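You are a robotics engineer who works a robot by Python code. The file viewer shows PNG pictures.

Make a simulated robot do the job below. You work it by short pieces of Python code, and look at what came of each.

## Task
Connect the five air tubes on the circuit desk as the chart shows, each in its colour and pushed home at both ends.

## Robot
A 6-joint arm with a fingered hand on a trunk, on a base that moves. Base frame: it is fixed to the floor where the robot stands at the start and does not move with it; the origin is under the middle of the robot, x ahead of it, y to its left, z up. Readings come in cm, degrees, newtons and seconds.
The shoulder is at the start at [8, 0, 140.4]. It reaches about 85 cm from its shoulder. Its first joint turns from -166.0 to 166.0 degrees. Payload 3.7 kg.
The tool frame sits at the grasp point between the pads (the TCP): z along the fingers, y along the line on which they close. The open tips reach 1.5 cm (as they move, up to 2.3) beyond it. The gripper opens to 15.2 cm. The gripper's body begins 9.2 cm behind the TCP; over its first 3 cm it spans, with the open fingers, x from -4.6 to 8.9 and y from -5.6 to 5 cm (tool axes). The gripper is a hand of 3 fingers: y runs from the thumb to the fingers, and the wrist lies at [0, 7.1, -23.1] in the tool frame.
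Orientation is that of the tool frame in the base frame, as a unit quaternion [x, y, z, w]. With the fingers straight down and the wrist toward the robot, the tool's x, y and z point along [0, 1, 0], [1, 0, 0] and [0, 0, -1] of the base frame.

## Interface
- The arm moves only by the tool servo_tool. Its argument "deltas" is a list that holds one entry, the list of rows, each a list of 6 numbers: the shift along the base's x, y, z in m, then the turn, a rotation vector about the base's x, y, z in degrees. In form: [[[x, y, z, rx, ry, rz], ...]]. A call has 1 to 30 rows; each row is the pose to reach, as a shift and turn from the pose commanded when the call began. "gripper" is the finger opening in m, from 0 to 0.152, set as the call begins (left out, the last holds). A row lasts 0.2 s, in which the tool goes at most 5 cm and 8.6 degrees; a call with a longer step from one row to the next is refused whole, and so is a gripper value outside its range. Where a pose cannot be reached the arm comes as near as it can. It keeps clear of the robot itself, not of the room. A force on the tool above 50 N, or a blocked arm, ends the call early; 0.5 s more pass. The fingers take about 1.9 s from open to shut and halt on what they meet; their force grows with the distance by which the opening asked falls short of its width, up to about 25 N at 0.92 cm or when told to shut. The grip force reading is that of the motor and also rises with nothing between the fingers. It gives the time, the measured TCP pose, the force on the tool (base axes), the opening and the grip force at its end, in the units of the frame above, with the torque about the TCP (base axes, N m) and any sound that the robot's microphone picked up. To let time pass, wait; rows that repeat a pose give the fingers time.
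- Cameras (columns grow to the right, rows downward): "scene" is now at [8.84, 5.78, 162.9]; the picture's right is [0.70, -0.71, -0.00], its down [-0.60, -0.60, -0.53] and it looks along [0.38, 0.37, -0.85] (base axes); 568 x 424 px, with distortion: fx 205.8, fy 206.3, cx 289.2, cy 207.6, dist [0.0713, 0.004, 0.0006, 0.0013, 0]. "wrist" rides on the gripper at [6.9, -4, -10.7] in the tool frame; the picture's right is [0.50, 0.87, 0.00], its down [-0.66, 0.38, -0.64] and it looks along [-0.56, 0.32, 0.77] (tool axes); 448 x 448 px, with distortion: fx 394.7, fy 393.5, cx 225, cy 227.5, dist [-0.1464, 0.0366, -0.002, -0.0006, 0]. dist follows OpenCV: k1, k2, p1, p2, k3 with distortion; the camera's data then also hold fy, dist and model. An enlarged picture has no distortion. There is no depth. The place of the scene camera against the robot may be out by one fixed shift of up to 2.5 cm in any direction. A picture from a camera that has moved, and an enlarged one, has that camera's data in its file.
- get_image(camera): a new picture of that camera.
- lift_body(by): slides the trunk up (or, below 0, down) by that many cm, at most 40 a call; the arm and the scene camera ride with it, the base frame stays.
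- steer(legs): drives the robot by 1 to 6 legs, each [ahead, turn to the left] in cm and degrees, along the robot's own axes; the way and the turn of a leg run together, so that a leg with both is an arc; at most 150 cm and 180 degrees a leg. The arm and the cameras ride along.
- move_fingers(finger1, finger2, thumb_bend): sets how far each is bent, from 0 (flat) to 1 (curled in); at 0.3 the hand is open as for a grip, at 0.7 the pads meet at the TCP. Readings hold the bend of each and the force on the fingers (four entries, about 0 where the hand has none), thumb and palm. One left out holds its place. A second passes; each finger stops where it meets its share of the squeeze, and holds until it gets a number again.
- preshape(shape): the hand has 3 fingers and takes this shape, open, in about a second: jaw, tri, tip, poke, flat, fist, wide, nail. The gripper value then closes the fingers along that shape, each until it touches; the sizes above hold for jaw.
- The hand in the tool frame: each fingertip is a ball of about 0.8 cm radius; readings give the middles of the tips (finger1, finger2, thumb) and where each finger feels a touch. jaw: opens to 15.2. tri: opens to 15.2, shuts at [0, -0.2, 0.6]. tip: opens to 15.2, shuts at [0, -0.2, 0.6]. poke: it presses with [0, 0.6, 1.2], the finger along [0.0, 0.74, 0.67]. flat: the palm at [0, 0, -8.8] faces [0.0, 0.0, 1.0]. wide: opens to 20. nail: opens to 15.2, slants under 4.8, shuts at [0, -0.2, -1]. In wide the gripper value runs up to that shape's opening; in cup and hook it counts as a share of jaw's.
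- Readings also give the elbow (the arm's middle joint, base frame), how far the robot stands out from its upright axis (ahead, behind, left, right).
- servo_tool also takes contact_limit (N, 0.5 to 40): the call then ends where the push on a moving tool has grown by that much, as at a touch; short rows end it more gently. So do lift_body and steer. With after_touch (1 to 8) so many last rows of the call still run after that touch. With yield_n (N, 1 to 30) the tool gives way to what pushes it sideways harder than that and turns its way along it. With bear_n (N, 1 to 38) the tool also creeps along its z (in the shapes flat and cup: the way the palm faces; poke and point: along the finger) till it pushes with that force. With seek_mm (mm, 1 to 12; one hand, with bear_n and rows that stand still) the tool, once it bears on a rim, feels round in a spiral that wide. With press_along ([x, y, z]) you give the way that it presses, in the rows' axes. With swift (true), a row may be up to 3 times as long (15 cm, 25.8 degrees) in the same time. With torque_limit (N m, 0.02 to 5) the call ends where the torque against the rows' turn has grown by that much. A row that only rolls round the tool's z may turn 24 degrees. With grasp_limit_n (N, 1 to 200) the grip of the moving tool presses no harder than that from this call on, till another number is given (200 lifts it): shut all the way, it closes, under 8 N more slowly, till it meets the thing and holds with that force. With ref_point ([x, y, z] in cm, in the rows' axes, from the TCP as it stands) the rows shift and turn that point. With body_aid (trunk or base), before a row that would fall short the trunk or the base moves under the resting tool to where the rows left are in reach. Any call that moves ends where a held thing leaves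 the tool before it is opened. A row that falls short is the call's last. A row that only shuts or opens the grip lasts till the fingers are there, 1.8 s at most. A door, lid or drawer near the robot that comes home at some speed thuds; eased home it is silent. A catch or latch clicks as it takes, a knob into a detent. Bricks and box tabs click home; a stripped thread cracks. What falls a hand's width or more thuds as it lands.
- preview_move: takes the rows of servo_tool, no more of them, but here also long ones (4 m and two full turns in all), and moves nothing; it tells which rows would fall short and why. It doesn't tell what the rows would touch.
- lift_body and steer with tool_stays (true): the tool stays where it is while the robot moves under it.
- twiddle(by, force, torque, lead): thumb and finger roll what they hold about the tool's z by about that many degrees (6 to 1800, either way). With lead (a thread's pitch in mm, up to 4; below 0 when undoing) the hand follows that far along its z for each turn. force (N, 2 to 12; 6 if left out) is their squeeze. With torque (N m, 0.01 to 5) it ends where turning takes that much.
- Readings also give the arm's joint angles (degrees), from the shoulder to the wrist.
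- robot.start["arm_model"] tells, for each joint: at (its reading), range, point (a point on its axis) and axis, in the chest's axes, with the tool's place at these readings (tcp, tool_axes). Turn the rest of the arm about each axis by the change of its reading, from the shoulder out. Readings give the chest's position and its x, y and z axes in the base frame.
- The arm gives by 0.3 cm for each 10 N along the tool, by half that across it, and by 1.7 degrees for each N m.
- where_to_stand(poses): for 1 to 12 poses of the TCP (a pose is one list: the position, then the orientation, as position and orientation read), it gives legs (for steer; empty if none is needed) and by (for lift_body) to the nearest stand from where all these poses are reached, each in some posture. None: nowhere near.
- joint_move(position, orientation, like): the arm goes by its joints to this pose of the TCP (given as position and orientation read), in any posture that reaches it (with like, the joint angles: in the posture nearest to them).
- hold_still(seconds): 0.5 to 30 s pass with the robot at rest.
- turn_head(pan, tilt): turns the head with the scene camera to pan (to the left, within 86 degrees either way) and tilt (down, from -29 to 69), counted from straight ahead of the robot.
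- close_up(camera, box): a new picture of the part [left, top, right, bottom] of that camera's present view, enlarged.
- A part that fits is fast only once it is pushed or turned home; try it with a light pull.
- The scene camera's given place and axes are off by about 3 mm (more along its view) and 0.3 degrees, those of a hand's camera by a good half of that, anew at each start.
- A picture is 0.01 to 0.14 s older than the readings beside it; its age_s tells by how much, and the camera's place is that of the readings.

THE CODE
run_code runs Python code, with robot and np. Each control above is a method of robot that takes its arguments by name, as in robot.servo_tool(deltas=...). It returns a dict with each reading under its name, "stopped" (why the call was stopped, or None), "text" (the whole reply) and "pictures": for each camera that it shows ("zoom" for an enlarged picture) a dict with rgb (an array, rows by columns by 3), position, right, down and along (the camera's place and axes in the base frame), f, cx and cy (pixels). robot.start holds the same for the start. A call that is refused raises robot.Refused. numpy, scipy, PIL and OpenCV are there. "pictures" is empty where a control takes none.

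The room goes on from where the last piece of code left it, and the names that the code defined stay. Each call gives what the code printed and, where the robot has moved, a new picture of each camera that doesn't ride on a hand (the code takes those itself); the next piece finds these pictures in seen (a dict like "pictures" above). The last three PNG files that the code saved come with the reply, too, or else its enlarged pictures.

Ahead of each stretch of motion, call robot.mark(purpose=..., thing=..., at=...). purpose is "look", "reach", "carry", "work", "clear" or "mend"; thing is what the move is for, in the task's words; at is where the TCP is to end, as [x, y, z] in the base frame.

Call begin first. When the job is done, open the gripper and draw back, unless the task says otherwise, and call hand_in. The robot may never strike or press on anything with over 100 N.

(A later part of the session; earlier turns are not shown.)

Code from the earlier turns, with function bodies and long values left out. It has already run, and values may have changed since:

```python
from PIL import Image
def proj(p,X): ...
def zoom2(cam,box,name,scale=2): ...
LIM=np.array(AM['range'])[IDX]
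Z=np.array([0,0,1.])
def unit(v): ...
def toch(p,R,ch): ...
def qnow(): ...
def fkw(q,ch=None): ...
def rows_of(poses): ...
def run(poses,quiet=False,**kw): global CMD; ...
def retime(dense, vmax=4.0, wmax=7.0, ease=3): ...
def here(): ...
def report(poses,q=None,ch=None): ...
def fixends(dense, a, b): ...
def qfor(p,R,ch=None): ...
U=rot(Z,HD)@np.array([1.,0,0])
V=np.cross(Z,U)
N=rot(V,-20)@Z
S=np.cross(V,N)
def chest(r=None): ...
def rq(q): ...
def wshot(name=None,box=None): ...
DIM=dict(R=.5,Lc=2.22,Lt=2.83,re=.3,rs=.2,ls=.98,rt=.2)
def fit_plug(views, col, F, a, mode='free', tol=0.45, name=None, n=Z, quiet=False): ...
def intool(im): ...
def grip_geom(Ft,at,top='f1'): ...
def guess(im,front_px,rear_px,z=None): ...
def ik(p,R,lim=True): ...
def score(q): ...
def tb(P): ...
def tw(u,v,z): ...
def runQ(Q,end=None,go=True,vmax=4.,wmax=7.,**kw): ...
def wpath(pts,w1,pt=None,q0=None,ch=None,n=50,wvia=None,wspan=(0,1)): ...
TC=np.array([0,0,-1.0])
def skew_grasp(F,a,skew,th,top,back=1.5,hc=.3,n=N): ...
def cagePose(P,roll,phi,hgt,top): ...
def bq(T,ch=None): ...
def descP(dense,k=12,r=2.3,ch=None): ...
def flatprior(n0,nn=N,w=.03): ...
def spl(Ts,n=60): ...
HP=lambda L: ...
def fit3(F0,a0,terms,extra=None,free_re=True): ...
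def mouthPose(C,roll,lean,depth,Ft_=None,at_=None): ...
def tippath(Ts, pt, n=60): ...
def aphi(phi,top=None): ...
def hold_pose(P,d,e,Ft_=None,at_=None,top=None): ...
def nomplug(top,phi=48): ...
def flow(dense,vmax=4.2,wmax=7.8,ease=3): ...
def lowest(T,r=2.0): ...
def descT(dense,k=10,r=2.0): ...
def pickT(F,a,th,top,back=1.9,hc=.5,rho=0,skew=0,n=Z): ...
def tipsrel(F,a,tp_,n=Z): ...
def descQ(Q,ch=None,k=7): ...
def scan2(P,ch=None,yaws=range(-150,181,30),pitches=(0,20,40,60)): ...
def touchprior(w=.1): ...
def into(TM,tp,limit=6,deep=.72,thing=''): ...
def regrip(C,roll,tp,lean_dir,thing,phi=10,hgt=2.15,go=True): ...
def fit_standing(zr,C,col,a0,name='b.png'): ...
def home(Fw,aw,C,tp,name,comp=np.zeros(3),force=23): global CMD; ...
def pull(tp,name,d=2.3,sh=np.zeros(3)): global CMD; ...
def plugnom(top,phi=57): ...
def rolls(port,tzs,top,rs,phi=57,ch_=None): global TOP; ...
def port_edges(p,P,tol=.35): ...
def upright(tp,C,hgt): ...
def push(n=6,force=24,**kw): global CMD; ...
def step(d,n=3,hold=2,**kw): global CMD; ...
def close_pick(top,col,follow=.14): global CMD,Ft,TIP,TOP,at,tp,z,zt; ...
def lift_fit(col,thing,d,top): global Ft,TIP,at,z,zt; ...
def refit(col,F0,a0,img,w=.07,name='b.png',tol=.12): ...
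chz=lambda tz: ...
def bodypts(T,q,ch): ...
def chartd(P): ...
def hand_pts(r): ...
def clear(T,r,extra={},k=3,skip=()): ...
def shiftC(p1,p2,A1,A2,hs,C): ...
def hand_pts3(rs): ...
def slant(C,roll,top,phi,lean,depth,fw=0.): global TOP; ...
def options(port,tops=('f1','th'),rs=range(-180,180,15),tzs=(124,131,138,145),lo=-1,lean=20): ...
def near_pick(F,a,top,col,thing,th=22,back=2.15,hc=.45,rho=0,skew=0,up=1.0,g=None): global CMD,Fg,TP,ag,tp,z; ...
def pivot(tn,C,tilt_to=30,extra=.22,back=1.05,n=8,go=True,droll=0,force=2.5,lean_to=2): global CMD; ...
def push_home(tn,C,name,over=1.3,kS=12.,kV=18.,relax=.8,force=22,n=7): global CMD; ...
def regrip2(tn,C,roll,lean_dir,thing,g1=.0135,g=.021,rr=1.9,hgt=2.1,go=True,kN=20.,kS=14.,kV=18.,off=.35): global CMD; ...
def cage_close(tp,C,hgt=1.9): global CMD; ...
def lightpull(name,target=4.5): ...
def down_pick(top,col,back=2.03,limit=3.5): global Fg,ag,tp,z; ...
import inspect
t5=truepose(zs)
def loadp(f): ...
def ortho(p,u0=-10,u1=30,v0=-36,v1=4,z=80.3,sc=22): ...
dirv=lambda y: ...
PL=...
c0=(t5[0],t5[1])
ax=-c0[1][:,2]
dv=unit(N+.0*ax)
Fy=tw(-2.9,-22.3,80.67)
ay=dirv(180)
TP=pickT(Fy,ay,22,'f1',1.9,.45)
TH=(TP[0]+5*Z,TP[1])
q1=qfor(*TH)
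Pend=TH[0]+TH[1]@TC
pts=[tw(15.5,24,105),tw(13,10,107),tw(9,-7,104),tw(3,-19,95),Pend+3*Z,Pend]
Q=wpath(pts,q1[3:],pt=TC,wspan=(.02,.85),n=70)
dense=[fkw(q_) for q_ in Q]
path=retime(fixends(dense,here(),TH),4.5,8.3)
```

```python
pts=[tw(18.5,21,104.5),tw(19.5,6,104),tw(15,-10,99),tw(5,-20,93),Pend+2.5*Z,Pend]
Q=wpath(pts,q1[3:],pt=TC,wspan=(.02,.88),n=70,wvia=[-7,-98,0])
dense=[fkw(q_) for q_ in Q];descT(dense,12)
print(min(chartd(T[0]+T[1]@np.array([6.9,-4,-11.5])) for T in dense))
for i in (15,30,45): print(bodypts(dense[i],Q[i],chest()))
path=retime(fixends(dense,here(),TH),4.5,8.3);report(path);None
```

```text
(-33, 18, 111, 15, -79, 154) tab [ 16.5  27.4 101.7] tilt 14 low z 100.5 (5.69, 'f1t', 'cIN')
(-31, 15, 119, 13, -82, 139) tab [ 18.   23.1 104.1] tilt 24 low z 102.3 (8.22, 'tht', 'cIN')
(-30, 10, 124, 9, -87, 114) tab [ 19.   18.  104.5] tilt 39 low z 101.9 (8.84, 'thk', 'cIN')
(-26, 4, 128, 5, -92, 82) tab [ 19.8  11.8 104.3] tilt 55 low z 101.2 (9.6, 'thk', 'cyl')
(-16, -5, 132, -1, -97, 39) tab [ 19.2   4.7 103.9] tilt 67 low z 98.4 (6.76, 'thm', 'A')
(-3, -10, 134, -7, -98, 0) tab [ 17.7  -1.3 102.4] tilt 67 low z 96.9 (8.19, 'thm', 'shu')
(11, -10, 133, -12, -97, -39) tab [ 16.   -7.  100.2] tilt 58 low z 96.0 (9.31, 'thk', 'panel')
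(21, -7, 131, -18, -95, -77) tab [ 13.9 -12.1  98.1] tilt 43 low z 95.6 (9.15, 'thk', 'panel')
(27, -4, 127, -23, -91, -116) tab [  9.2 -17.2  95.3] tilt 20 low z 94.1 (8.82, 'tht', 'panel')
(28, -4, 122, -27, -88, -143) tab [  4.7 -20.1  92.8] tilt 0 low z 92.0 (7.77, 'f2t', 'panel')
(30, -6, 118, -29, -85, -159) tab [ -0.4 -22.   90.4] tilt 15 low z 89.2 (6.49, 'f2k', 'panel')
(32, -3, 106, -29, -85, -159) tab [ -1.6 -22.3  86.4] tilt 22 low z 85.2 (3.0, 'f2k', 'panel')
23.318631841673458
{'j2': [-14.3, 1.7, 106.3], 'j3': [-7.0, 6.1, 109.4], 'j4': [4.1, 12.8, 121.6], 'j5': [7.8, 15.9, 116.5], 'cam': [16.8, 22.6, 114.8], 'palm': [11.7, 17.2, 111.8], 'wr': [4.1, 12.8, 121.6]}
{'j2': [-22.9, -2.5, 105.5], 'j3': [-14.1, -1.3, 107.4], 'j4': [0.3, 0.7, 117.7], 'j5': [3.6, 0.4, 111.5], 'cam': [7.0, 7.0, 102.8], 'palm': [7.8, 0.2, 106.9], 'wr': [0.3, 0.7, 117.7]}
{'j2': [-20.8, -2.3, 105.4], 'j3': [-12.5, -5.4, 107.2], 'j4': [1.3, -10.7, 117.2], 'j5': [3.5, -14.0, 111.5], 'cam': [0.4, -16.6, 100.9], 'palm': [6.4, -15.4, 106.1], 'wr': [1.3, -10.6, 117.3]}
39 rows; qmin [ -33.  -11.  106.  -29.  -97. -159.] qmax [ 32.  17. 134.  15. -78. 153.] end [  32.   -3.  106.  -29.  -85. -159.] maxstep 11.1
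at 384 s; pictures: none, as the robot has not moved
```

```python
pts=[tw(18.5,21,105.5),tw(20,6,107.5),tw(15.5,-10,101.5),tw(5,-20,93.5),Pend+2.5*Z,Pend]
Q=wpath(pts,q1[3:],pt=TC,wspan=(.04,.88),n=70,wvia=[-7,-98,0])
robot.mark(purpose='reach',thing='plug of the second yellow tube',at=[float(x) for x in TH[0]])
r=runQ(Q,TH,vmax=4.5,wmax=8.2,gripper=0.0195)
w=wshot('a.png');zoom2('scene',[190,150,410,330],'s0.png')
uv=proj(w,[Fy-.9*ay])[0];z=wshot(None,[int(uv[0]-65),int(uv[1]-65),int(uv[0]+65),int(uv[1]+65)])
Fg,ag=fit_plug([z],'y',Fy,ay,'flat',.8,'b.png');print(tb(Fg),np.degrees(np.arctan2(ag@V,ag@U)))
```

```text
40 rows; qmin [ -33.  -10.  106.  -29.  -97. -159.] qmax [ 32.  17. 138.  15. -78. 153.] end [  32.   -3.  106.  -29.  -85. -159.] maxstep 10.7
t 390.5 stop None p [49.08, 39.11, 96.58] F [0.4, 0.4, 0.2] M [0.0, -0.02, 0.0] gap 1.9 grip 0.0 q [26.4, -5.2, 0.0, 131.3, -21.9, -92.5, -106.4]
   tips [[1.45, 0.93, -1.07], [-1.58, 0.82, -1.03], [0.03, -1.86, -1.04]] ff [0.0, 0.0, 0.0, 0.1, 0.0, 0.1] bend [0.71, 0.71, 0.57] chest [7.19, 44.35, 139.74]
   >> joints allow a turn about the tool's z of: [30.0, -50.0]
t 392.9 stop None p [37.58, 30.48, 85.73] F [0.5, -0.7, 0.7] M [0.0, 0.0, 0.03] gap 1.9 grip 0.1 q [32.7, -3.1, 0.0, 107.5, -28.3, -85.3, -159.3]
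   tips [[1.45, 0.93, -1.07], [-1.58, 0.82, -1.03], [0.03, -1.86, -1.04]] ff [0.0, 0.1, 0.0, 0.0, 0.0, 0.0] bend [0.71, 0.71, 0.57] chest [7.16, 44.36, 139.74]
   >> joints allow a turn about the tool's z of: [60.0, -10.0]
fit flat [36.91  30.735 80.67 ] [-0.985 -0.173  0.   ] n 306 med 0.86
[ -2.567 -21.94   80.67 ] 178.35881732571215
at 393 s; pictures: scene, a.png, s0.png, b.png
```

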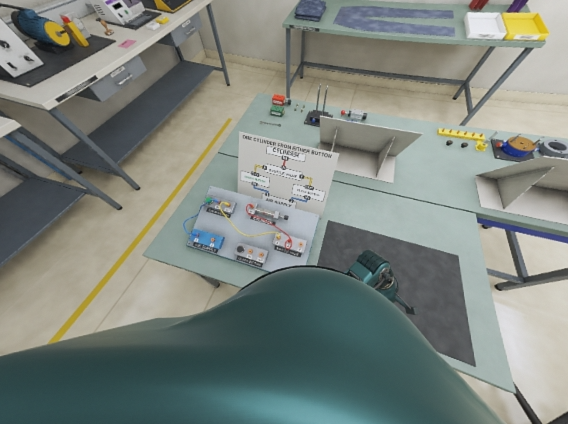

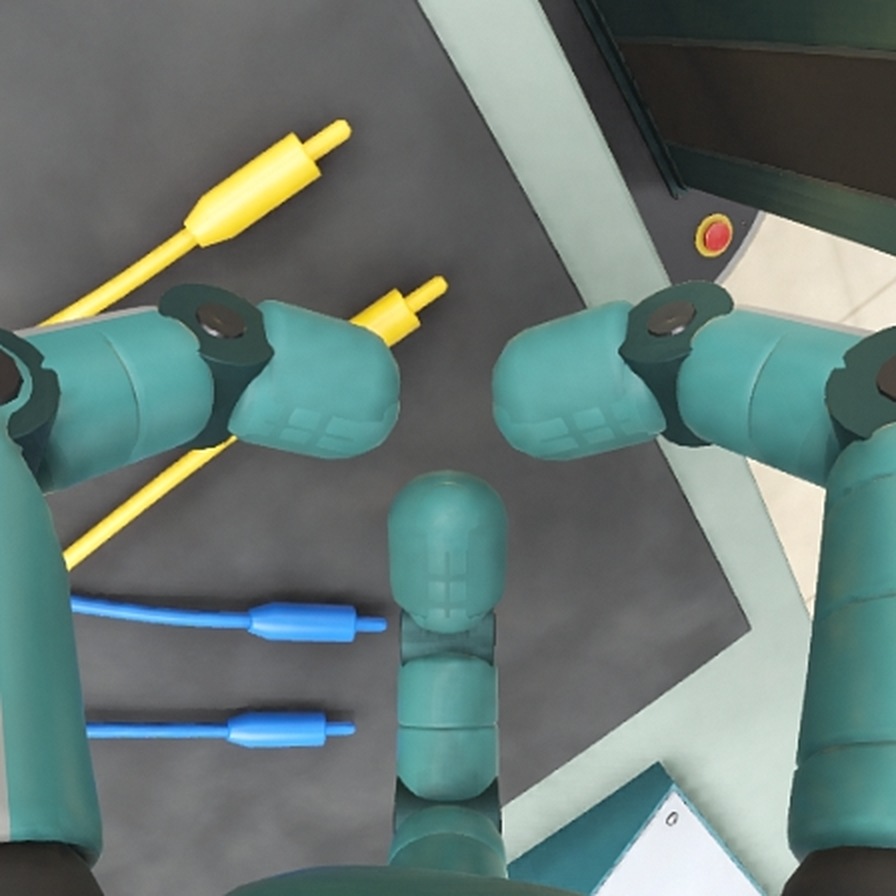

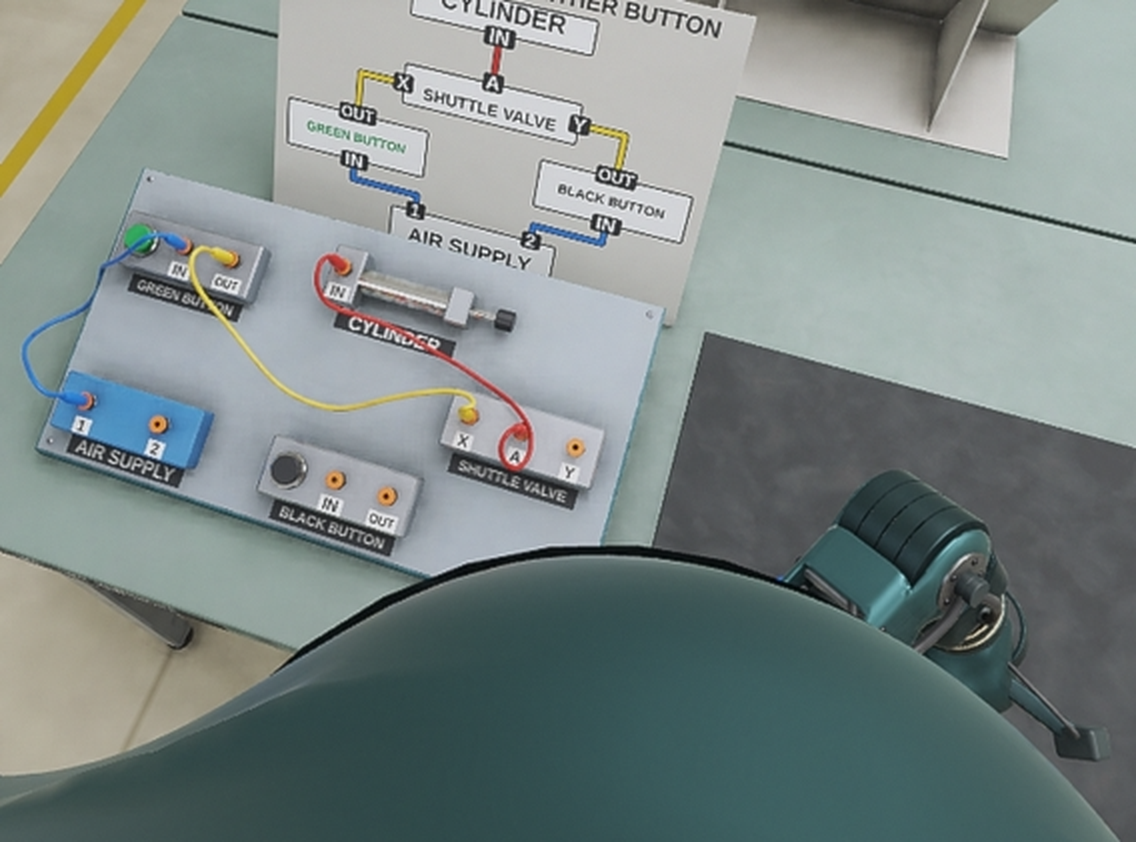

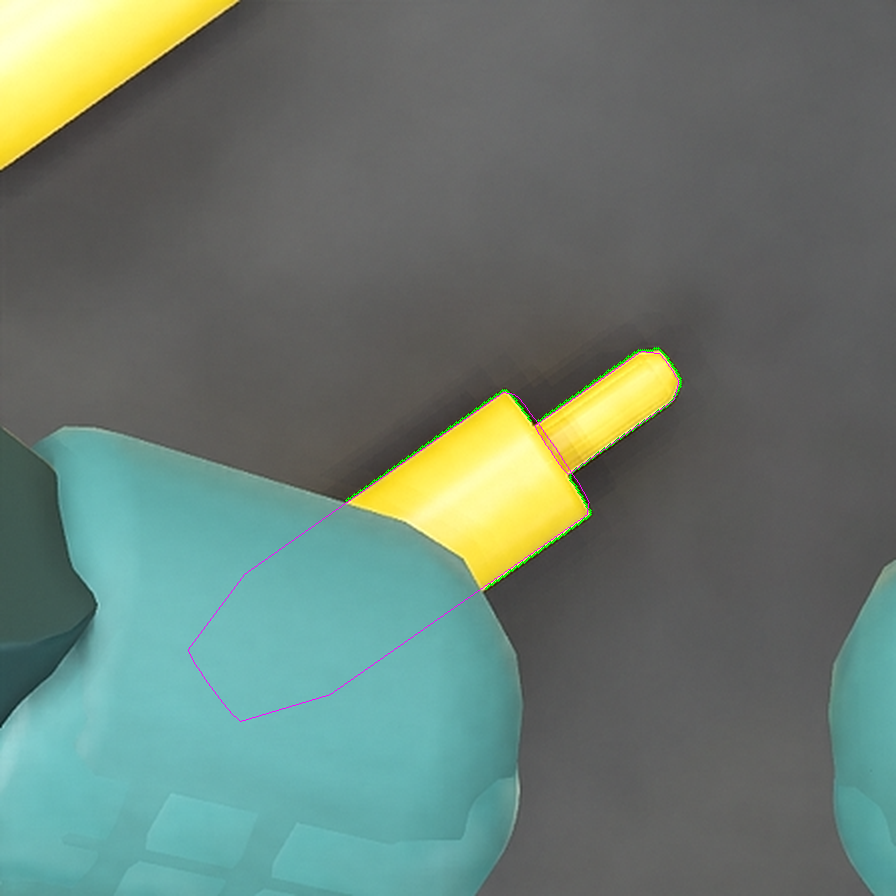

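```python
F2,a2=guess(w,(308,156),(195,238),80.67);uv=proj(w,[F2-.9*a2])[0];z_=wshot(None,[int(uv[0]-65),max(0,int(uv[1]-65)),int(uv[0]+65),max(0,int(uv[1]-65))+130])
F2,a2=fit_plug([z_],'y',F2,a2,'flat',.5,'b.png');print(tb(F2),np.degrees(np.arctan2(a2@V,a2@U)))
def plugclear(T,r,F_,a_,L=8):
    xs=np.linspace(-1,L,40);Pn=F_-xs[:,None]*a_;ra=np.where(xs<0,.2,np.where(xs<2.2,.49,np.where(xs<2.8,.38,.2)));o=[]
    for nm,c,r_ in hand_pts(r): o.append((round(float((np.linalg.norm(Pn-(T[0]+T[1]@c),axis=1)-ra).min()-r_),2),nm))
    return sorted(o)[:3]
for rho in (0,6,-6):
    T=pickT(Fg,ag,22,'f1',1.9,.45,rho);print(rho,plugclear(T,1.6,F2,a2),plugclear((T[0]-.15*Z,T[1]),1.25,F2,a2),lowest(T,1.6))
```

```text
fit flat [37.651 26.78  80.67 ] [-0.984 -0.179  0.   ] n 612 med 1.35
[ -2.637 -25.964  80.67 ] 178.6995799104887
0 [(-0.13, 'thk'), (-0.05, 'thk'), (0.01, 'thk')] [(-0.11, 'thk'), (-0.05, 'thk'), (0.02, 'thk')] 80.26380901098761
6 [(0.25, 'thk'), (0.31, 'thk'), (0.33, 'thk')] [(0.26, 'thk'), (0.26, 'thk'), (0.31, 'thk')] 80.01905243901734
-6 [(-0.33, 'thk'), (-0.31, 'thk'), (-0.24, 'thk')] [(-0.35, 'thk'), (-0.31, 'thk'), (-0.2, 'thk')] 80.01905243901734
at 393 s; pictures: b.png
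```

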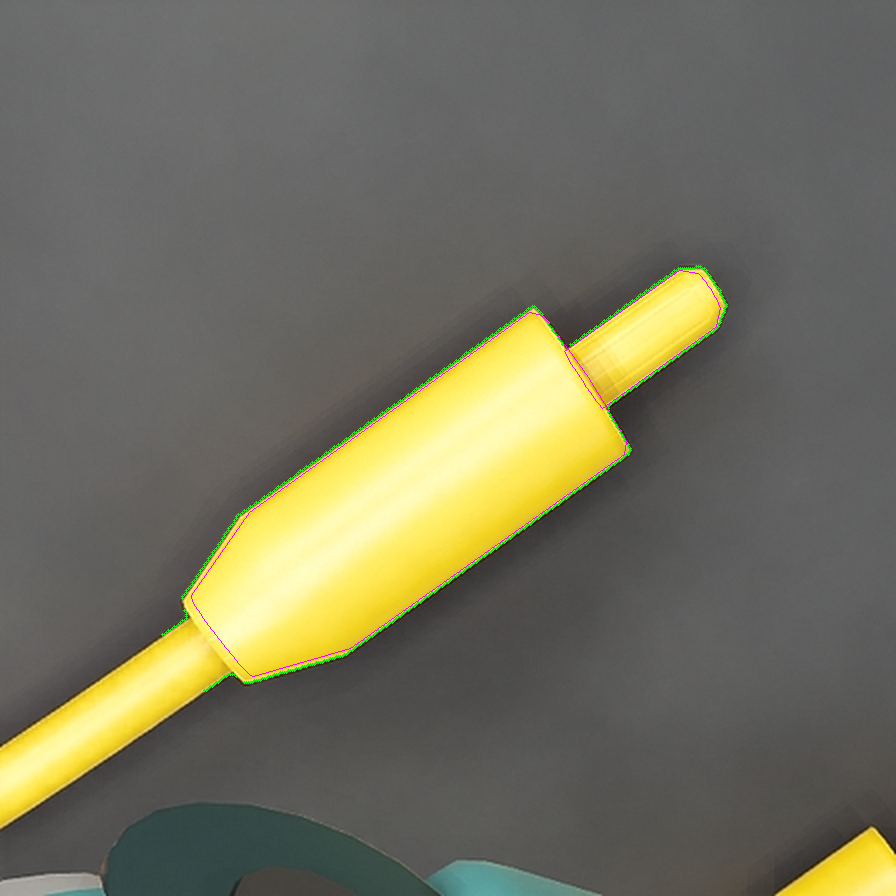

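```python
M2=np.array([a2,np.cross(Z,a2),Z])
for th in (22,17):
  for sk in (0,-8,-14,8):
    for rho in (0,3):
        T=pickT(Fg,ag,th,'f1',1.9,.45,rho,sk);hp=[(nm,T[0]+T[1]@c,r_) for nm,c,r_ in hand_pts(1.6) if nm=='thk'];lo=sorted(hp,key=lambda x:x[1][2])[:1]
        f2lo=min((T[0]+T[1]@c)[2]-r_ for nm,c,r_ in hand_pts(1.6) if nm=='f2k')
        print(th,sk,rho,plugclear(T,1.6,F2,a2)[0],plugclear(T,1.6,F2,a2,2.8)[0],'lowest knuckle pt',np.round(M2@(lo[0][1]-F2),2),'f2k low %.2f'%f2lo,rq(qfor(*T)))
```

```text
22 0 0 (-0.13, 'thk') (-0.13, 'thk') lowest knuckle pt [-4.14 -0.96 -0.24] f2k low 80.33 (31, -2, 95, -30, -77, -151)
22 0 3 (0.05, 'thk') (0.05, 'thk') lowest knuckle pt [-3.96 -1.23 -0.09] f2k low 80.17 (29, -3, 95, -34, -76, -148)
22 -8 0 (-0.19, 'thk') (-0.25, 'thk') lowest knuckle pt [-3.7  -0.67 -0.24] f2k low 80.33 (32, -1, 93, -32, -81, -144)
22 -8 3 (-0.08, 'thk') (-0.08, 'thk') lowest knuckle pt [-3.56 -0.96 -0.08] f2k low 80.19 (30, -1, 93, -35, -80, -142)
22 -14 0 (-0.28, 'thk') (-0.29, 'thk') lowest knuckle pt [-3.34 -0.5  -0.24] f2k low 80.33 (32, 1, 91, -33, -83, -140)
22 -14 3 (-0.1, 'thk') (-0.16, 'thk') lowest knuckle pt [-3.23 -0.81 -0.07] f2k low 80.21 (30, 0, 92, -36, -83, -137)
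22 8 0 (0.06, 'thk') (0.05, 'thk') lowest knuckle pt [-4.55 -1.31 -0.24] f2k low 80.33 (31, -4, 97, -28, -73, -158)
22 8 3 (0.24, 'thk') (0.24, 'thk') lowest knuckle pt [-4.32 -1.54 -0.11] f2k low 80.16 (29, -5, 97, -32, -72, -155)
17 0 0 (-0.05, 'thk') (-0.05, 'thk') lowest knuckle pt [-4.01 -1.26 -0.05] f2k low 80.52 (33, -5, 98, -28, -73, -151)
17 0 3 (0.14, 'thk') (0.13, 'thk') lowest knuckle pt [-4.01 -1.24  0.09] f2k low 80.38 (31, -6, 99, -31, -72, -148)
17 -8 0 (-0.12, 'thk') (-0.17, 'thk') lowest knuckle pt [-3.61 -0.99 -0.05] f2k low 80.52 (33, -4, 97, -30, -77, -144)
17 -8 3 (0.03, 'thk') (0.02, 'thk') lowest knuckle pt [-3.61 -0.97  0.11] f2k low 80.39 (31, -5, 97, -34, -76, -141)
17 -14 0 (-0.2, 'thk') (-0.2, 'thk') lowest knuckle pt [-3.28 -0.82 -0.05] f2k low 80.52 (33, -3, 96, -32, -80, -138)
17 -14 3 (-0.0, 'thk') (-0.05, 'thk') lowest knuckle pt [-3.28 -0.8   0.12] f2k low 80.41 (31, -3, 96, -35, -79, -136)
17 8 0 (0.09, 'thk') (0.09, 'thk') lowest knuckle pt [-4.38 -1.58 -0.05] f2k low 80.52 (34, -7, 100, -25, -69, -159)
17 8 3 (0.27, 'thk') (0.27, 'thk') lowest knuckle pt [-4.38 -1.56  0.08] f2k low 80.36 (31, -8, 100, -29, -68, -156)
at 393 s; pictures: none, as the robot has not moved
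```

```python
near_pick(Fg,ag,'f1','y','plug of the second yellow tube',th=21,back=1.9,rho=2.5,g=.0165)
```

```text
t 394.3 stop None p [37.85, 30.84, 81.85] F [0.2, -0.3, 0.4] M [0.03, 0.01, 0.0] gap 1.57 grip 0.0 q [30.5, -3.8, 0.0, 99.2, -31.9, -77.8, -150.7]
   tips [[1.35, 0.75, -0.99], [-1.39, 0.83, -1.05], [-0.05, -1.69, -0.84]] ff [0.0, 0.0, 0.0, 0.0, 0.0, 0.0] bend [0.72, 0.72, 0.58] chest [7.18, 44.36, 139.74]
   >> joints allow a turn about the tool's z of: [70.0, -10.0]
fit flat [37.057 30.607 80.67 ] [-0.983 -0.185  0.   ] n 440 med 0.79
shift [ 0.148 -0.128  0.   ] yaw 179.06776985115616 pose err [0.211 0.055 0.386]
tips [[0.07, -0.18, 2.61], [-2.16, -1.55, 1.78], [-2.14, 1.31, 1.67]]
at 394 s; pictures: scene, a.png, b.png
```

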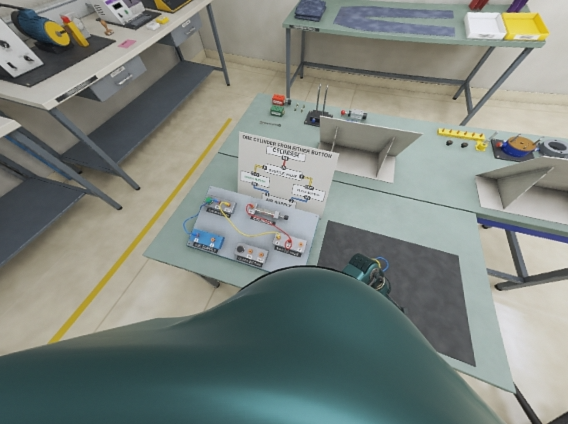

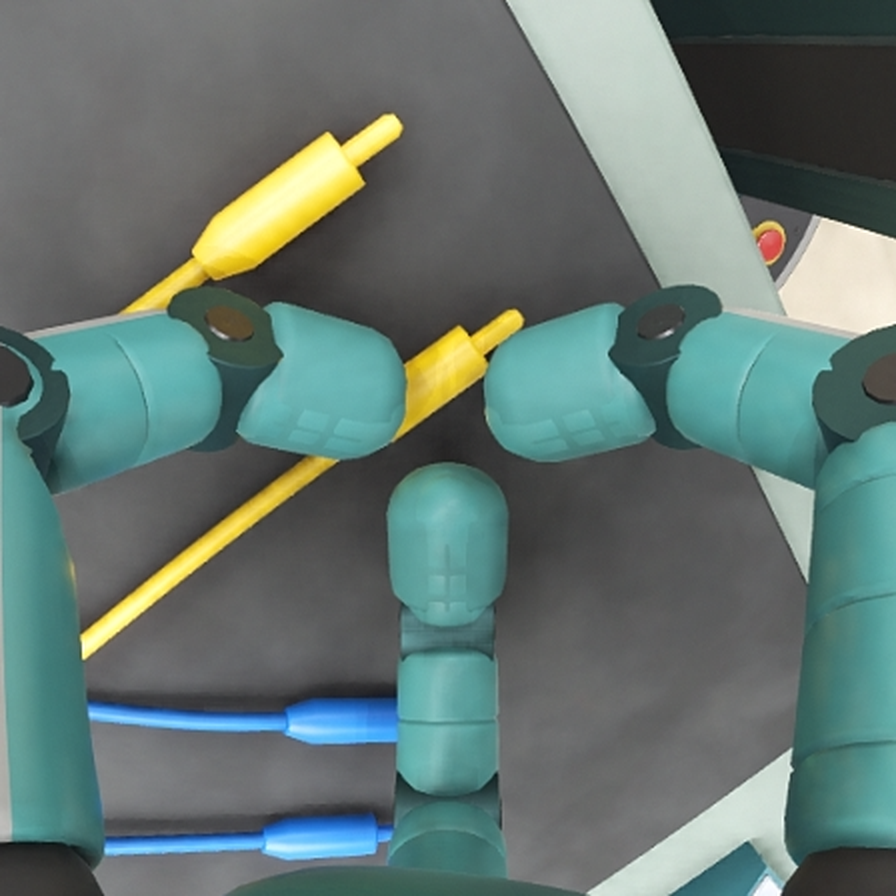

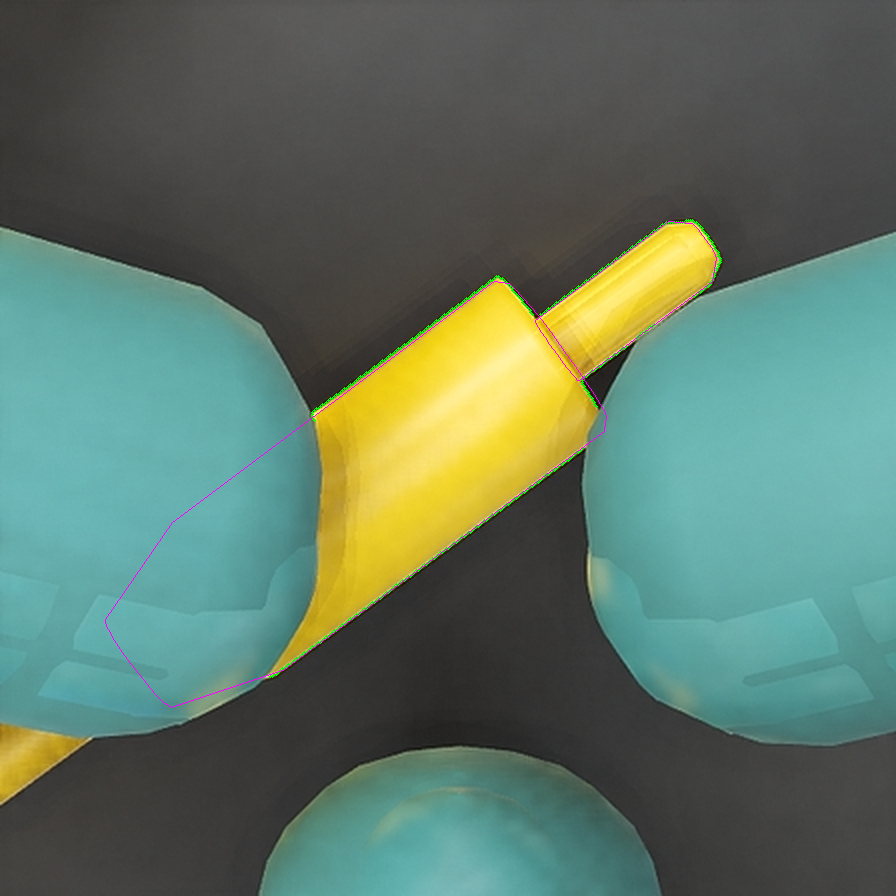

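```python
down_pick('f1','y',back=1.95)
```

```text
correct [-0.17 -0.16  0.  ]
t 396.2 stop stopped in row 7: the force on the tool changed by as much as was asked; the commanded pose now lies on the row's line, as far along as the tool got p [37.62, 30.68, 80.56] F [0.4, 0.5, 1.0] M [0.0, -0.01, 0.01] gap 1.66 grip 0.0 q [30.9, -4.0, 0.0, 96.7, -32.1, -75.3, -149.6]
   tips [[1.35, 0.75, -0.99], [-1.39, 0.83, -1.05], [0.06, -1.74, -1.03]] ff [0.1, 1.0, 0.1, 0.0, 0.0, 0.0] bend [0.72, 0.72, 0.58] chest [7.17, 44.37, 139.73]
   >> touch: [-, [-1.83, 0.5, -0.25], -]
   >> joints allow a turn about the tool's z of: [80.0, -10.0]
   >> stopped in row 7: the force on the tool changed by as much as was asked; the commanded pose now lies on the row's line, as far along as the tool got
fit flat [37.014 30.705 80.67 ] [-0.983 -0.183  0.   ] n 357 med 0.9
shift [-0.043  0.098  0.   ]
tips [[0.29, -0.12, 1.35], [-1.93, -1.5, 0.52], [-1.92, 1.45, 0.62]]
at 396 s; pictures: scene, a.png, b.png
```

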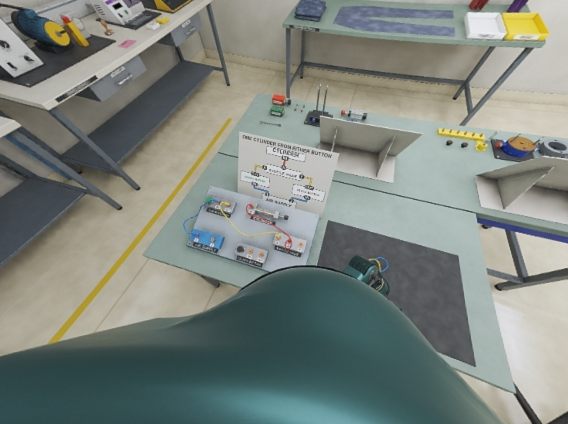

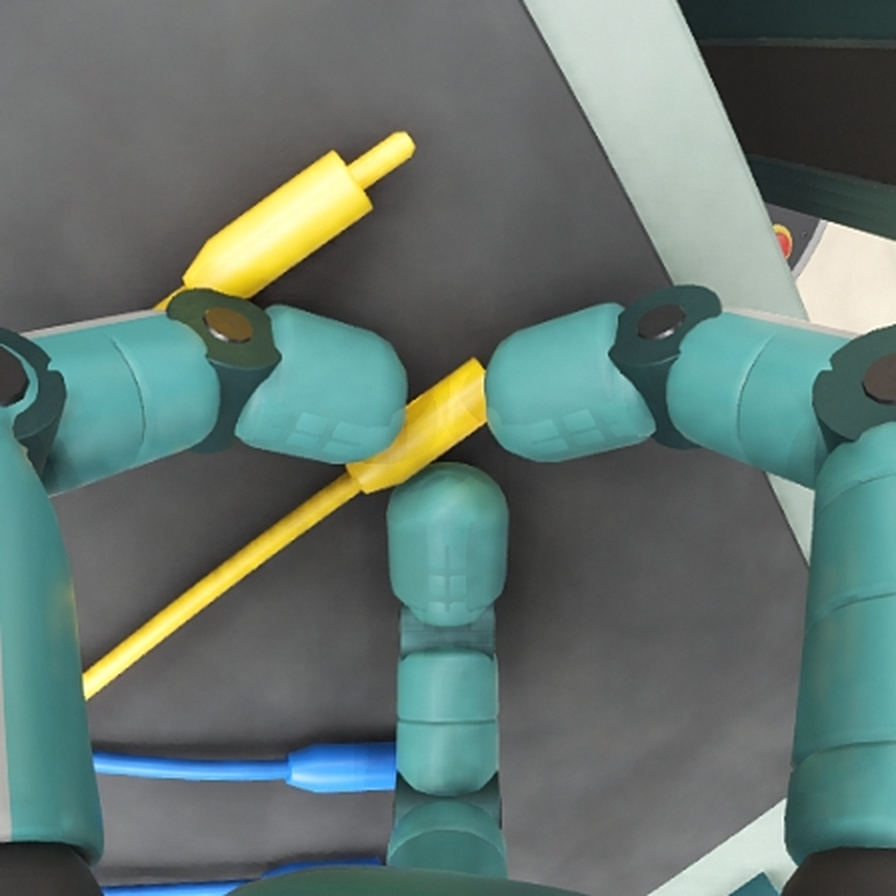

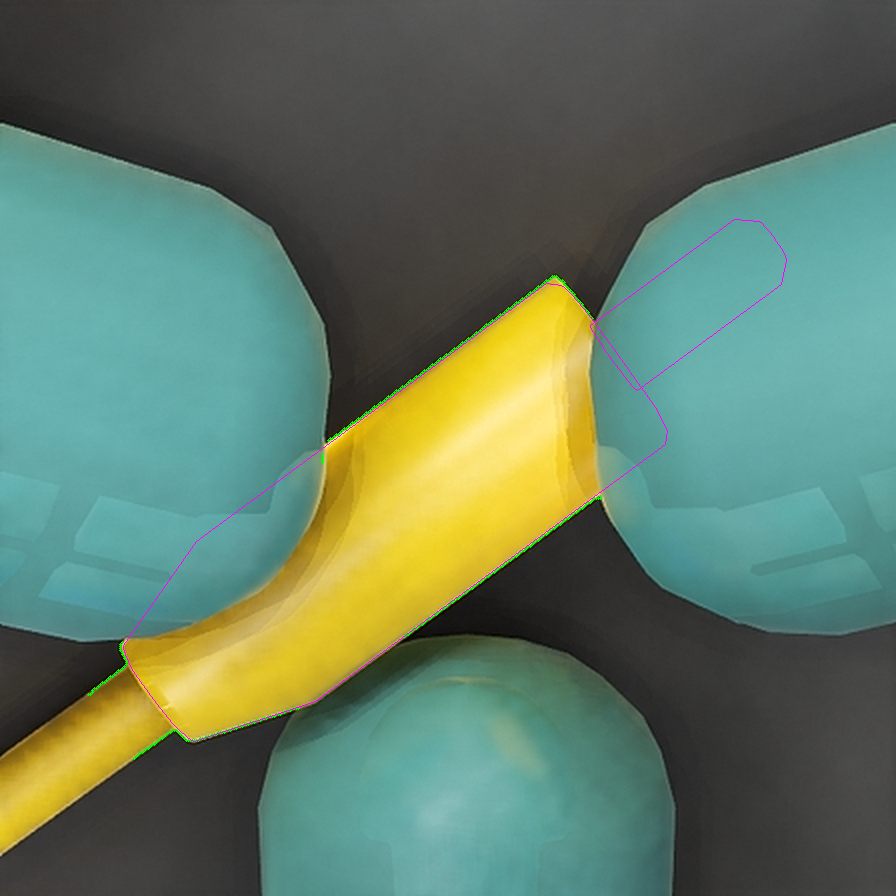

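```python
r=close_pick('f1','y')
zt=intool(z);F0,a0=plugnom('f1',66)
Ft,at=fit_plug([zt],'y',F0+.2*a0,a0,'free',.45,'b.png',n=np.array([0,0,1.]));grip_geom(Ft,at,'f1');TIP=Ft+DIM['ls']*at
```

```text
t 397.7 stop None p [37.74, 30.81, 80.57] F [-1.0, 0.8, 4.1] M [0.07, 0.04, 0.03] gap 0.94 grip 5.4 q [30.9, -4.0, 0.0, 96.6, -32.2, -75.2, -149.6]
   tips [[1.24, 0.72, -1.0], [-1.09, 0.56, -0.86], [-0.01, -1.29, -1.03]] ff [8.1, 5.3, 0.0, 0.0, 4.1, 0.0] bend [0.72, 0.73, 0.6] chest [7.16, 44.52, 139.71]
   >> mean force: [-1.2, 0.77, 4.46]
   >> touch: [[0.7, 0.45, -0.36], [-1.03, -0.07, -0.28], [-0.5, -0.8, -0.43]]
   >> joints allow a turn about the tool's z of: [80.0, -10.0]
fit free [ 0.739  0.179 -0.109] [0.84  0.44  0.316] n 252 med 0.27
plug in tool [ 0.739  0.179 -0.109] [0.84  0.44  0.316] phi 71.6 lat -0.21 yaw -2.2
   f1 (fwd,lat,up) [0.378 0.108 1.088]
   f2 (fwd,lat,up) [-1.607  1.144  0.408]
   th (fwd,lat,up) [-1.567 -1.003  0.323]
   touch f1 [0.007 0.222 0.299]
   touch f2 [-1.651  0.643 -0.288]
   touch th [-1.574 -0.266 -0.221]
at 398 s; pictures: scene, a.png, b.png
```

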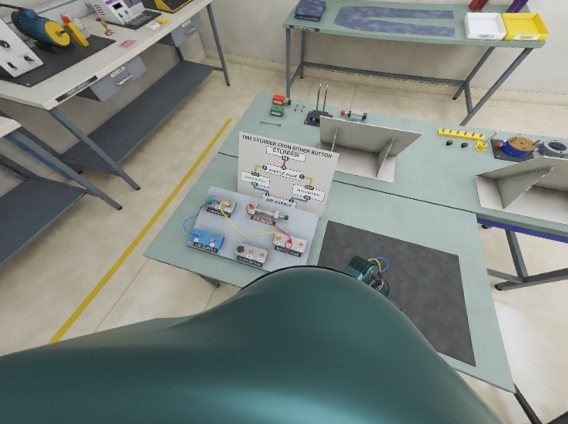

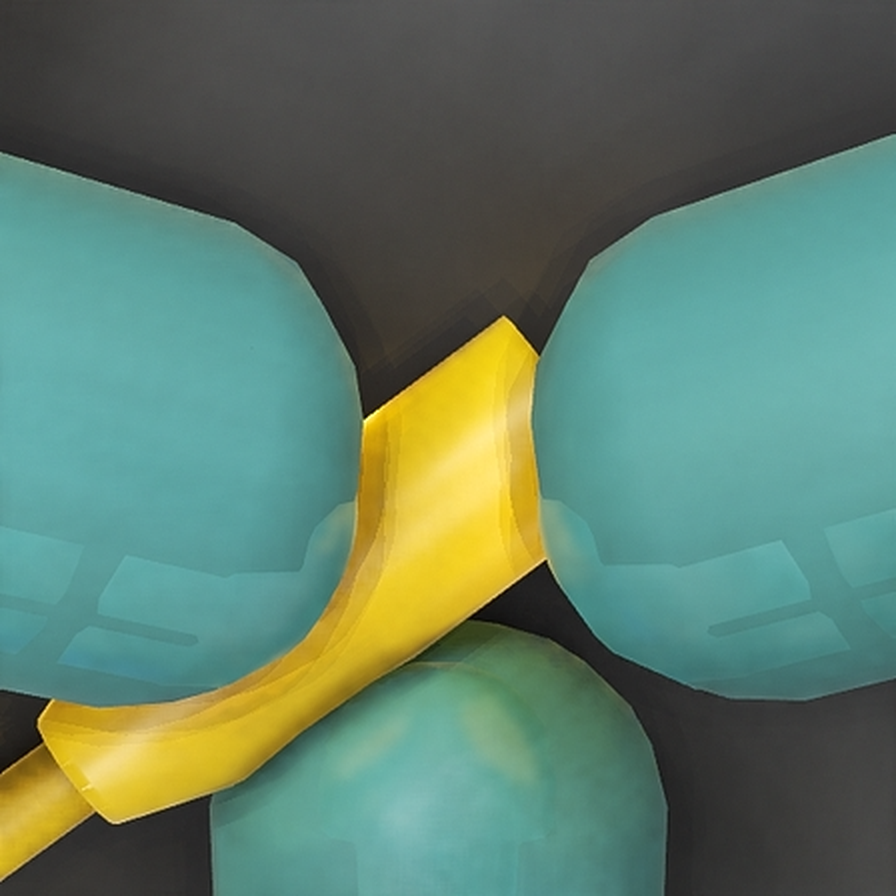

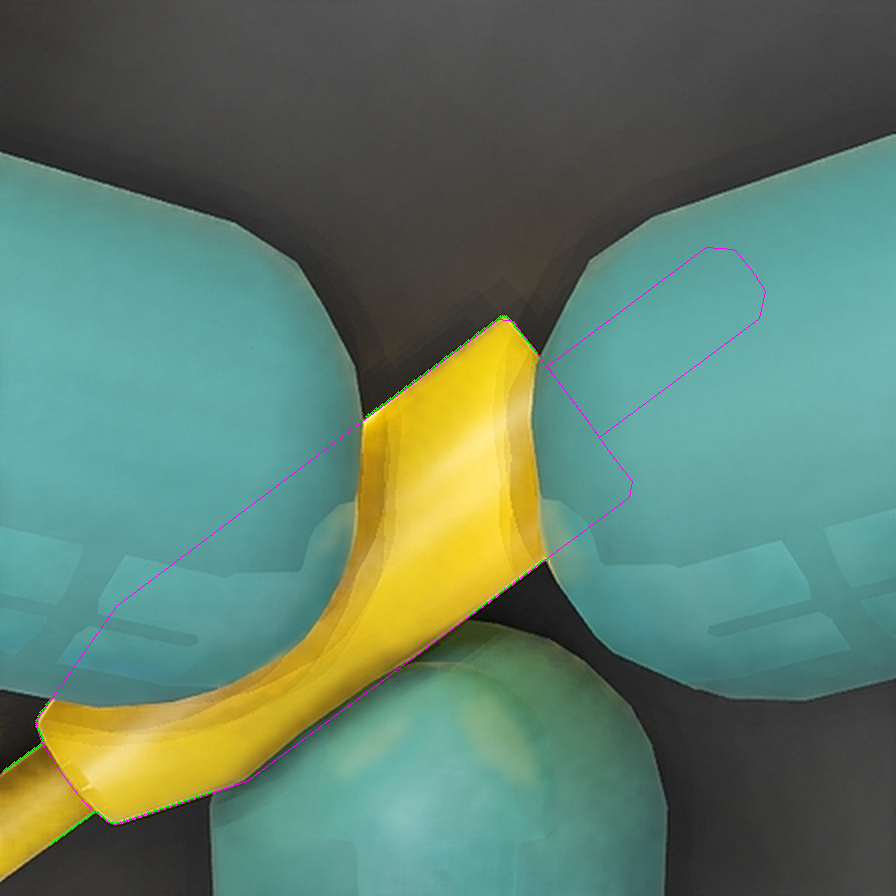

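```python
Fn,an=plugnom('f1',63);Ft,at=Fn+.12*an,an;TIP=Ft+DIM['ls']*at
p0=tb(here()[0]+here()[1]@Ft);print(p0)
pts=[tw(p0[0]-.1,p0[1]+.3,p0[2]+2.0),tw(-2.8,-14,85),tw(-3.5,-4,86.5),tw(-4.5,6,88)]
Q=wpath(pts,[-28,-98,-75],wspan=(.12,1));descQ(Q,k=8)
dense=[fkw(q_) for q_ in Q]
for i in (25,37,49): print(bodypts(dense[i],Q[i],chest()),clear(dense[i],1.3,k=3))
```

```text
[ -2.374 -22.116  80.579]
(31, -4, 97, -32, -75, -150) plug [ -2.4 -22.   80.7] yaw 179 g(fwd,lat,up) [ 0.11  0.04 -0.99] wrist [  3. -15. 103.] low z 80.5
(30, -9, 107, -32, -76, -149) plug [ -2.5 -21.1  83.2] yaw 179 g(fwd,lat,up) [ 0.2   0.08 -0.98] wrist [  1. -13. 106.] low z 83.1
(23, -15, 116, -32, -78, -139) plug [ -2.7 -16.6  84.5] yaw 176 g(fwd,lat,up) [ 0.31  0.05 -0.95] wrist [ -2.  -9. 107.] low z 84.5
(17, -20, 123, -31, -82, -126) plug [ -2.9 -11.9  85.4] yaw 169 g(fwd,lat,up) [ 0.4  -0.04 -0.91] wrist [ -4.  -6. 109.] low z 85.5
(8, -24, 127, -30, -87, -111) plug [-3.2 -7.4 86. ] yaw 160 g(fwd,lat,up) [ 0.46 -0.13 -0.88] wrist [ -6.  -4. 110.] low z 86.1
(-3, -27, 130, -29, -91, -96) plug [-3.6 -2.9 86.7] yaw 154 g(fwd,lat,up) [ 0.48 -0.22 -0.85] wrist [ -7.  -1. 110.] low z 86.7
(-16, -29, 132, -28, -95, -84) plug [-4.   1.5 87.3] yaw 153 g(fwd,lat,up) [ 0.49 -0.29 -0.82] wrist [ -9.   2. 111.] low z 87.3
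(-30, -28, 133, -28, -98, -75) plug [-4.5  6.  88. ] yaw 156 g(fwd,lat,up) [ 0.5  -0.35 -0.79] wrist [-10.   5. 111.] low z 87.9
{'j2': [-30.7, -0.4, 106.9], 'j3': [-21.9, -1.9, 105.3], 'j4': [-4.8, -4.9, 109.3], 'j5': [-3.5, -8.7, 103.6], 'cam': [-8.2, -16.3, 96.6], 'palm': [-2.7, -10.6, 97.7], 'wr': [-4.8, -4.8, 109.4]} [(4.79, 'tht', 'panel'), (9.86, 'f2m', 'shu'), (12.22, 'f2m', 'Y')]
{'j2': [-33.6, -4.1, 107.9], 'j3': [-24.8, -2.7, 106.4], 'j4': [-7.7, 0.0, 110.5], 'j5': [-6.1, -3.2, 104.5], 'cam': [-10.6, -9.3, 96.1], 'palm': [-4.8, -4.4, 98.5], 'wr': [-7.7, 0.0, 110.6]} [(5.99, 'tht', 'panel'), (8.29, 'f2m', 'shu'), (9.39, 'f2m', 'Y')]
{'j2': [-32.0, -9.2, 108.0], 'j3': [-24.5, -4.3, 106.8], 'j4': [-10.0, 4.9, 111.4], 'j5': [-7.7, 2.6, 105.3], 'cam': [-11.1, -3.2, 96.0], 'palm': [-6.0, 2.0, 99.3], 'wr': [-10.0, 5.0, 111.5]} [(7.11, 'thk', 'panel'), (8.91, 'f2m', 'A'), (9.57, 'f2k', 'blk')]
at 398 s; pictures: none, as the robot has not moved
```

```python
pts=[tw(p0[0]-.1,p0[1]+.3,p0[2]+2.0),tw(-2.5,-14,84.5),tw(-2.8,-4,85.5),tw(-3.5,5,86.5)]
Q=wpath(pts,[-28,-98,-75],wspan=(.12,1))
dense=[fkw(q_) for q_ in Q];print([clear(T,1.3,k=2) for T in dense[25::8]])
path=retime(fixends(dense,here(),dense[-1]),2.2,7);t_=robot.preview_move(deltas=[rows_of(path)])['text'];print(t_)
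if t_.startswith('every row'):
    robot.mark(purpose='carry',thing='draw the yellow tube free of the blue one',at=[float(x) for x in path[-1][0]])
    r=run(path,gripper=0.0,grasp_limit_n=13)
    w=wshot('a.png');zoom2('scene',[250,180,470,350],'s0.png')
```

```text
[[(3.87, 'f2t', 'panel'), (9.54, 'f2m', 'shu')], [(4.36, 'tht', 'panel'), (7.4, 'f2m', 'shu')], [(4.91, 'tht', 'panel'), (7.19, 'f2m', 'shu')], [(5.45, 'thk', 'panel'), (7.49, 'f2m', 'A')]]
would fall short: row 9, 10, 11, 12, 13, 14, 15, 16, 17 (row 9: the arm would meet the robot's body; short by 0.9 cm and 2.0 degrees; no clear posture reaches the last pose from here; it does with the base 10.0 cm ahead and 0.0 to the left; it does with the tool turned by [-14.0, -6.0, -3.0] degrees about the base axes; with body_aid the robot looks for a place from which the rows are in reach)
fingertips at the last pose, as now bent (base frame): [[29.7, 56.7, 87.5], [31.9, 57.5, 87.8], [31.7, 55.4, 87.2]]
at 398 s; pictures: scene
```

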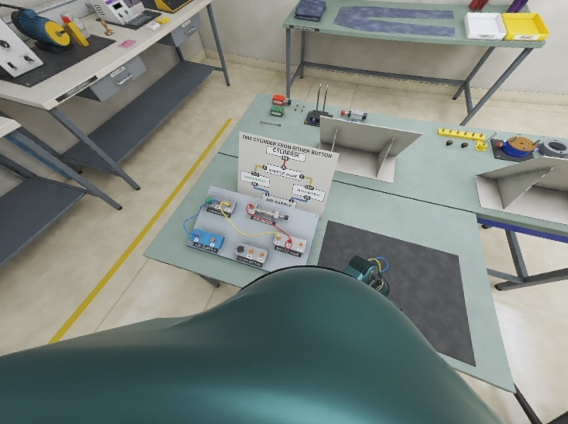

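```python
for w1 in ([-30,-108,-105],[-25,-110,-120],[-35,-111,-90]):
    pts=[tw(p0[0]-.1,p0[1]+.3,p0[2]+2.0),tw(-2.3,-14,84.5),tw(-2.2,-4,85.5),tw(-2.6,5,86.5)]
    Q=wpath(pts,w1,wspan=(.1,.8));descQ(Q,k=5)
    dense=[fkw(q_) for q_ in Q];print([clear(T,1.3,k=2) for T in dense[33::8]])
    path=retime(fixends(dense,here(),dense[-1]),2.2,7);t_=robot.preview_move(deltas=[rows_of(path)])['text'];print(t_[:200])
```

```text
(31, -4, 97, -32, -75, -150) plug [ -2.4 -22.   80.7] yaw 179 g(fwd,lat,up) [ 0.11  0.04 -0.99] wrist [  3. -15. 103.] low z 80.5
(26, -11, 111, -32, -80, -143) plug [ -2.4 -18.3  83.9] yaw 175 g(fwd,lat,up) [ 0.24  0.04 -0.97] wrist [  1. -11. 107.] low z 83.8
(14, -13, 117, -31, -94, -124) plug [ -2.2 -10.4  84.9] yaw 164 g(fwd,lat,up) [ 0.28 -0.06 -0.96] wrist [  0.  -6. 109.] low z 84.9
(-2, -13, 119, -30, -106, -108) plug [-2.2 -2.9 85.6] yaw 159 g(fwd,lat,up) [ 0.26 -0.12 -0.96] wrist [  1.  -0. 109.] low z 85.5
(-25, -13, 121, -30, -108, -105) plug [-2.6  5.  86.5] yaw 178 g(fwd,lat,up) [ 0.28 -0.13 -0.95] wrist [ -1.   8. 110.] low z 86.4
[[(3.63, 'f2k', 'panel'), (5.57, 'f2m', 'shu')], [(4.07, 'thk', 'panel'), (4.95, 'f2m', 'shu')], [(4.46, 'thk', 'panel'), (6.21, 'f2m', 'A')]]
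every row is in reach
fingertips at the last pose, as now bent (base frame): [[31.0, 56.9, 87.7], [32.7, 58.4, 87.4], [33.1, 56.2, 87.2]]
(31, -4, 97, -32, -75, -150) plug [ -2.4 -22.   80.7] yaw 179 g(fwd,lat,up) [ 0.11  0.04 -0.99] wrist [  3. -15. 103.] low z 80.5
(26, -10, 110, -31, -81, -145) plug [ -2.4 -18.3  83.9] yaw 177 g(fwd,lat,up) [ 0.21  0.03 -0.98] wrist [  1. -12. 107.] low z 83.8
(15, -11, 115, -28, -95, -133) plug [ -2.2 -10.4  84.9] yaw 170 g(fwd,lat,up) [ 0.19 -0.1  -0.98] wrist [  2.  -7. 108.] low z 84.7
(1, -8, 113, -25, -108, -122) plug [-2.2 -2.9 85.6] yaw 168 g(fwd,lat,up) [ 0.09 -0.16 -0.98] wrist [  4.  -2. 109.] low z 85.0
(-21, -7, 114, -25, -110, -120) plug [-2.6  5.  86.5] yaw -172 g(fwd,lat,up) [ 0.11 -0.17 -0.98] wrist [  2.   8. 110.] low z 85.9
[[(2.88, 'thk', 'panel'), (4.93, 'f2m', 'shu')], [(3.15, 'thk', 'panel'), (4.61, 'f2m', 'shu')], [(3.6, 'thk', 'panel'), (4.45, 'thm', 'shu')]]
every row is in reach
fingertips at the last pose, as now bent (base frame): [[31.2, 56.8, 87.8], [32.6, 58.5, 87.2], [33.4, 56.5, 86.9]]
(31, -4, 97, -32, -75, -150) plug [ -2.4 -22.   80.7] yaw 179 g(fwd,lat,up) [ 0.11  0.04 -0.99] wrist [  3. -15. 103.] low z 80.5
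(26, -11, 111, -33, -81, -140) plug [ -2.4 -18.3  83.9] yaw 173 g(fwd,lat,up) [ 0.25  0.05 -0.97] wrist [  1. -11. 107.] low z 83.8
(12, -14, 118, -34, -96, -116) plug [ -2.2 -10.4  84.9] yaw 157 g(fwd,lat,up) [ 0.33 -0.04 -0.94] wrist [ -0.  -6. 108.] low z 84.9
(-7, -16, 121, -35, -109, -94) plug [-2.2 -2.9 85.6] yaw 150 g(fwd,lat,up) [ 0.36 -0.08 -0.93] wrist [ -1.   1. 109.] low z 85.7
(-30, -15, 122, -35, -111, -90) plug [-2.6  5.  86.5] yaw 168 g(fwd,lat,up) [ 0.39 -0.1  -0.91] wrist [ -4.   9. 110.] low z 86.6
[[(3.82, 'f2k', 'panel'), (6.1, 'f2m', 'shu')], [(4.51, 'f2k', 'panel'), (5.07, 'f2m', 'shu')], [(5.16, 'thk', 'panel'), (5.94, 'f2m', 'A')]]
every row is in reach
fingertips at the last pose, as now bent (base frame): [[30.8, 57.0, 87.6], [32.8, 58.2, 87.5], [32.9, 56.0, 87.4]]
at 398 s; pictures: scene
```

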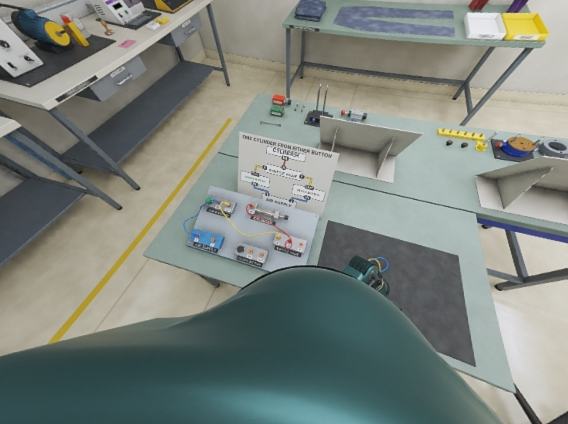

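```python
Q=wpath(pts,[-35,-111,-88],wspan=(.1,.92))
dense=[fkw(q_) for q_ in Q];path=retime(fixends(dense,here(),dense[-1]),2.2,7);t_=robot.preview_move(deltas=[rows_of(path)])['text'];print(t_[:200])
if t_.startswith('every row'):
    robot.mark(purpose='carry',thing='draw the yellow tube free of the blue one',at=[float(x) for x in path[-1][0]])
    r=run(path,gripper=0.0,grasp_limit_n=13)
    w=wshot('a.png');zoom2('scene',[250,180,470,350],'s0.png')
```

```text
every row is in reach
fingertips at the last pose, as now bent (base frame): [[30.8, 57.0, 87.6], [32.8, 58.1, 87.5], [32.8, 55.9, 87.4]]
t 401.6 stop None p [32.14, 57.22, 86.65] F [-0.4, 0.4, -0.5] M [0.03, 0.03, -0.01] gap 0.81 grip 8.9 q [-30.0, -15.1, 0.0, 122.4, -35.0, -111.2, -88.1]
   tips [[1.09, 0.58, -0.98], [-0.95, 0.59, -1.04], [-0.01, -1.29, -1.03]] ff [8.1, 7.5, 0.1, 0.1, 8.9, 0.1] bend [0.73, 0.73, 0.6] chest [7.29, 44.52, 139.68]
   >> touch: [[0.59, 0.33, -0.3], [-0.83, -0.17, -0.41], [-0.4, -0.79, -0.48]]
   >> joints allow a turn about the tool's z of: [0.0, -30.0]
at 402 s; pictures: scene, a.png, s0.png
```

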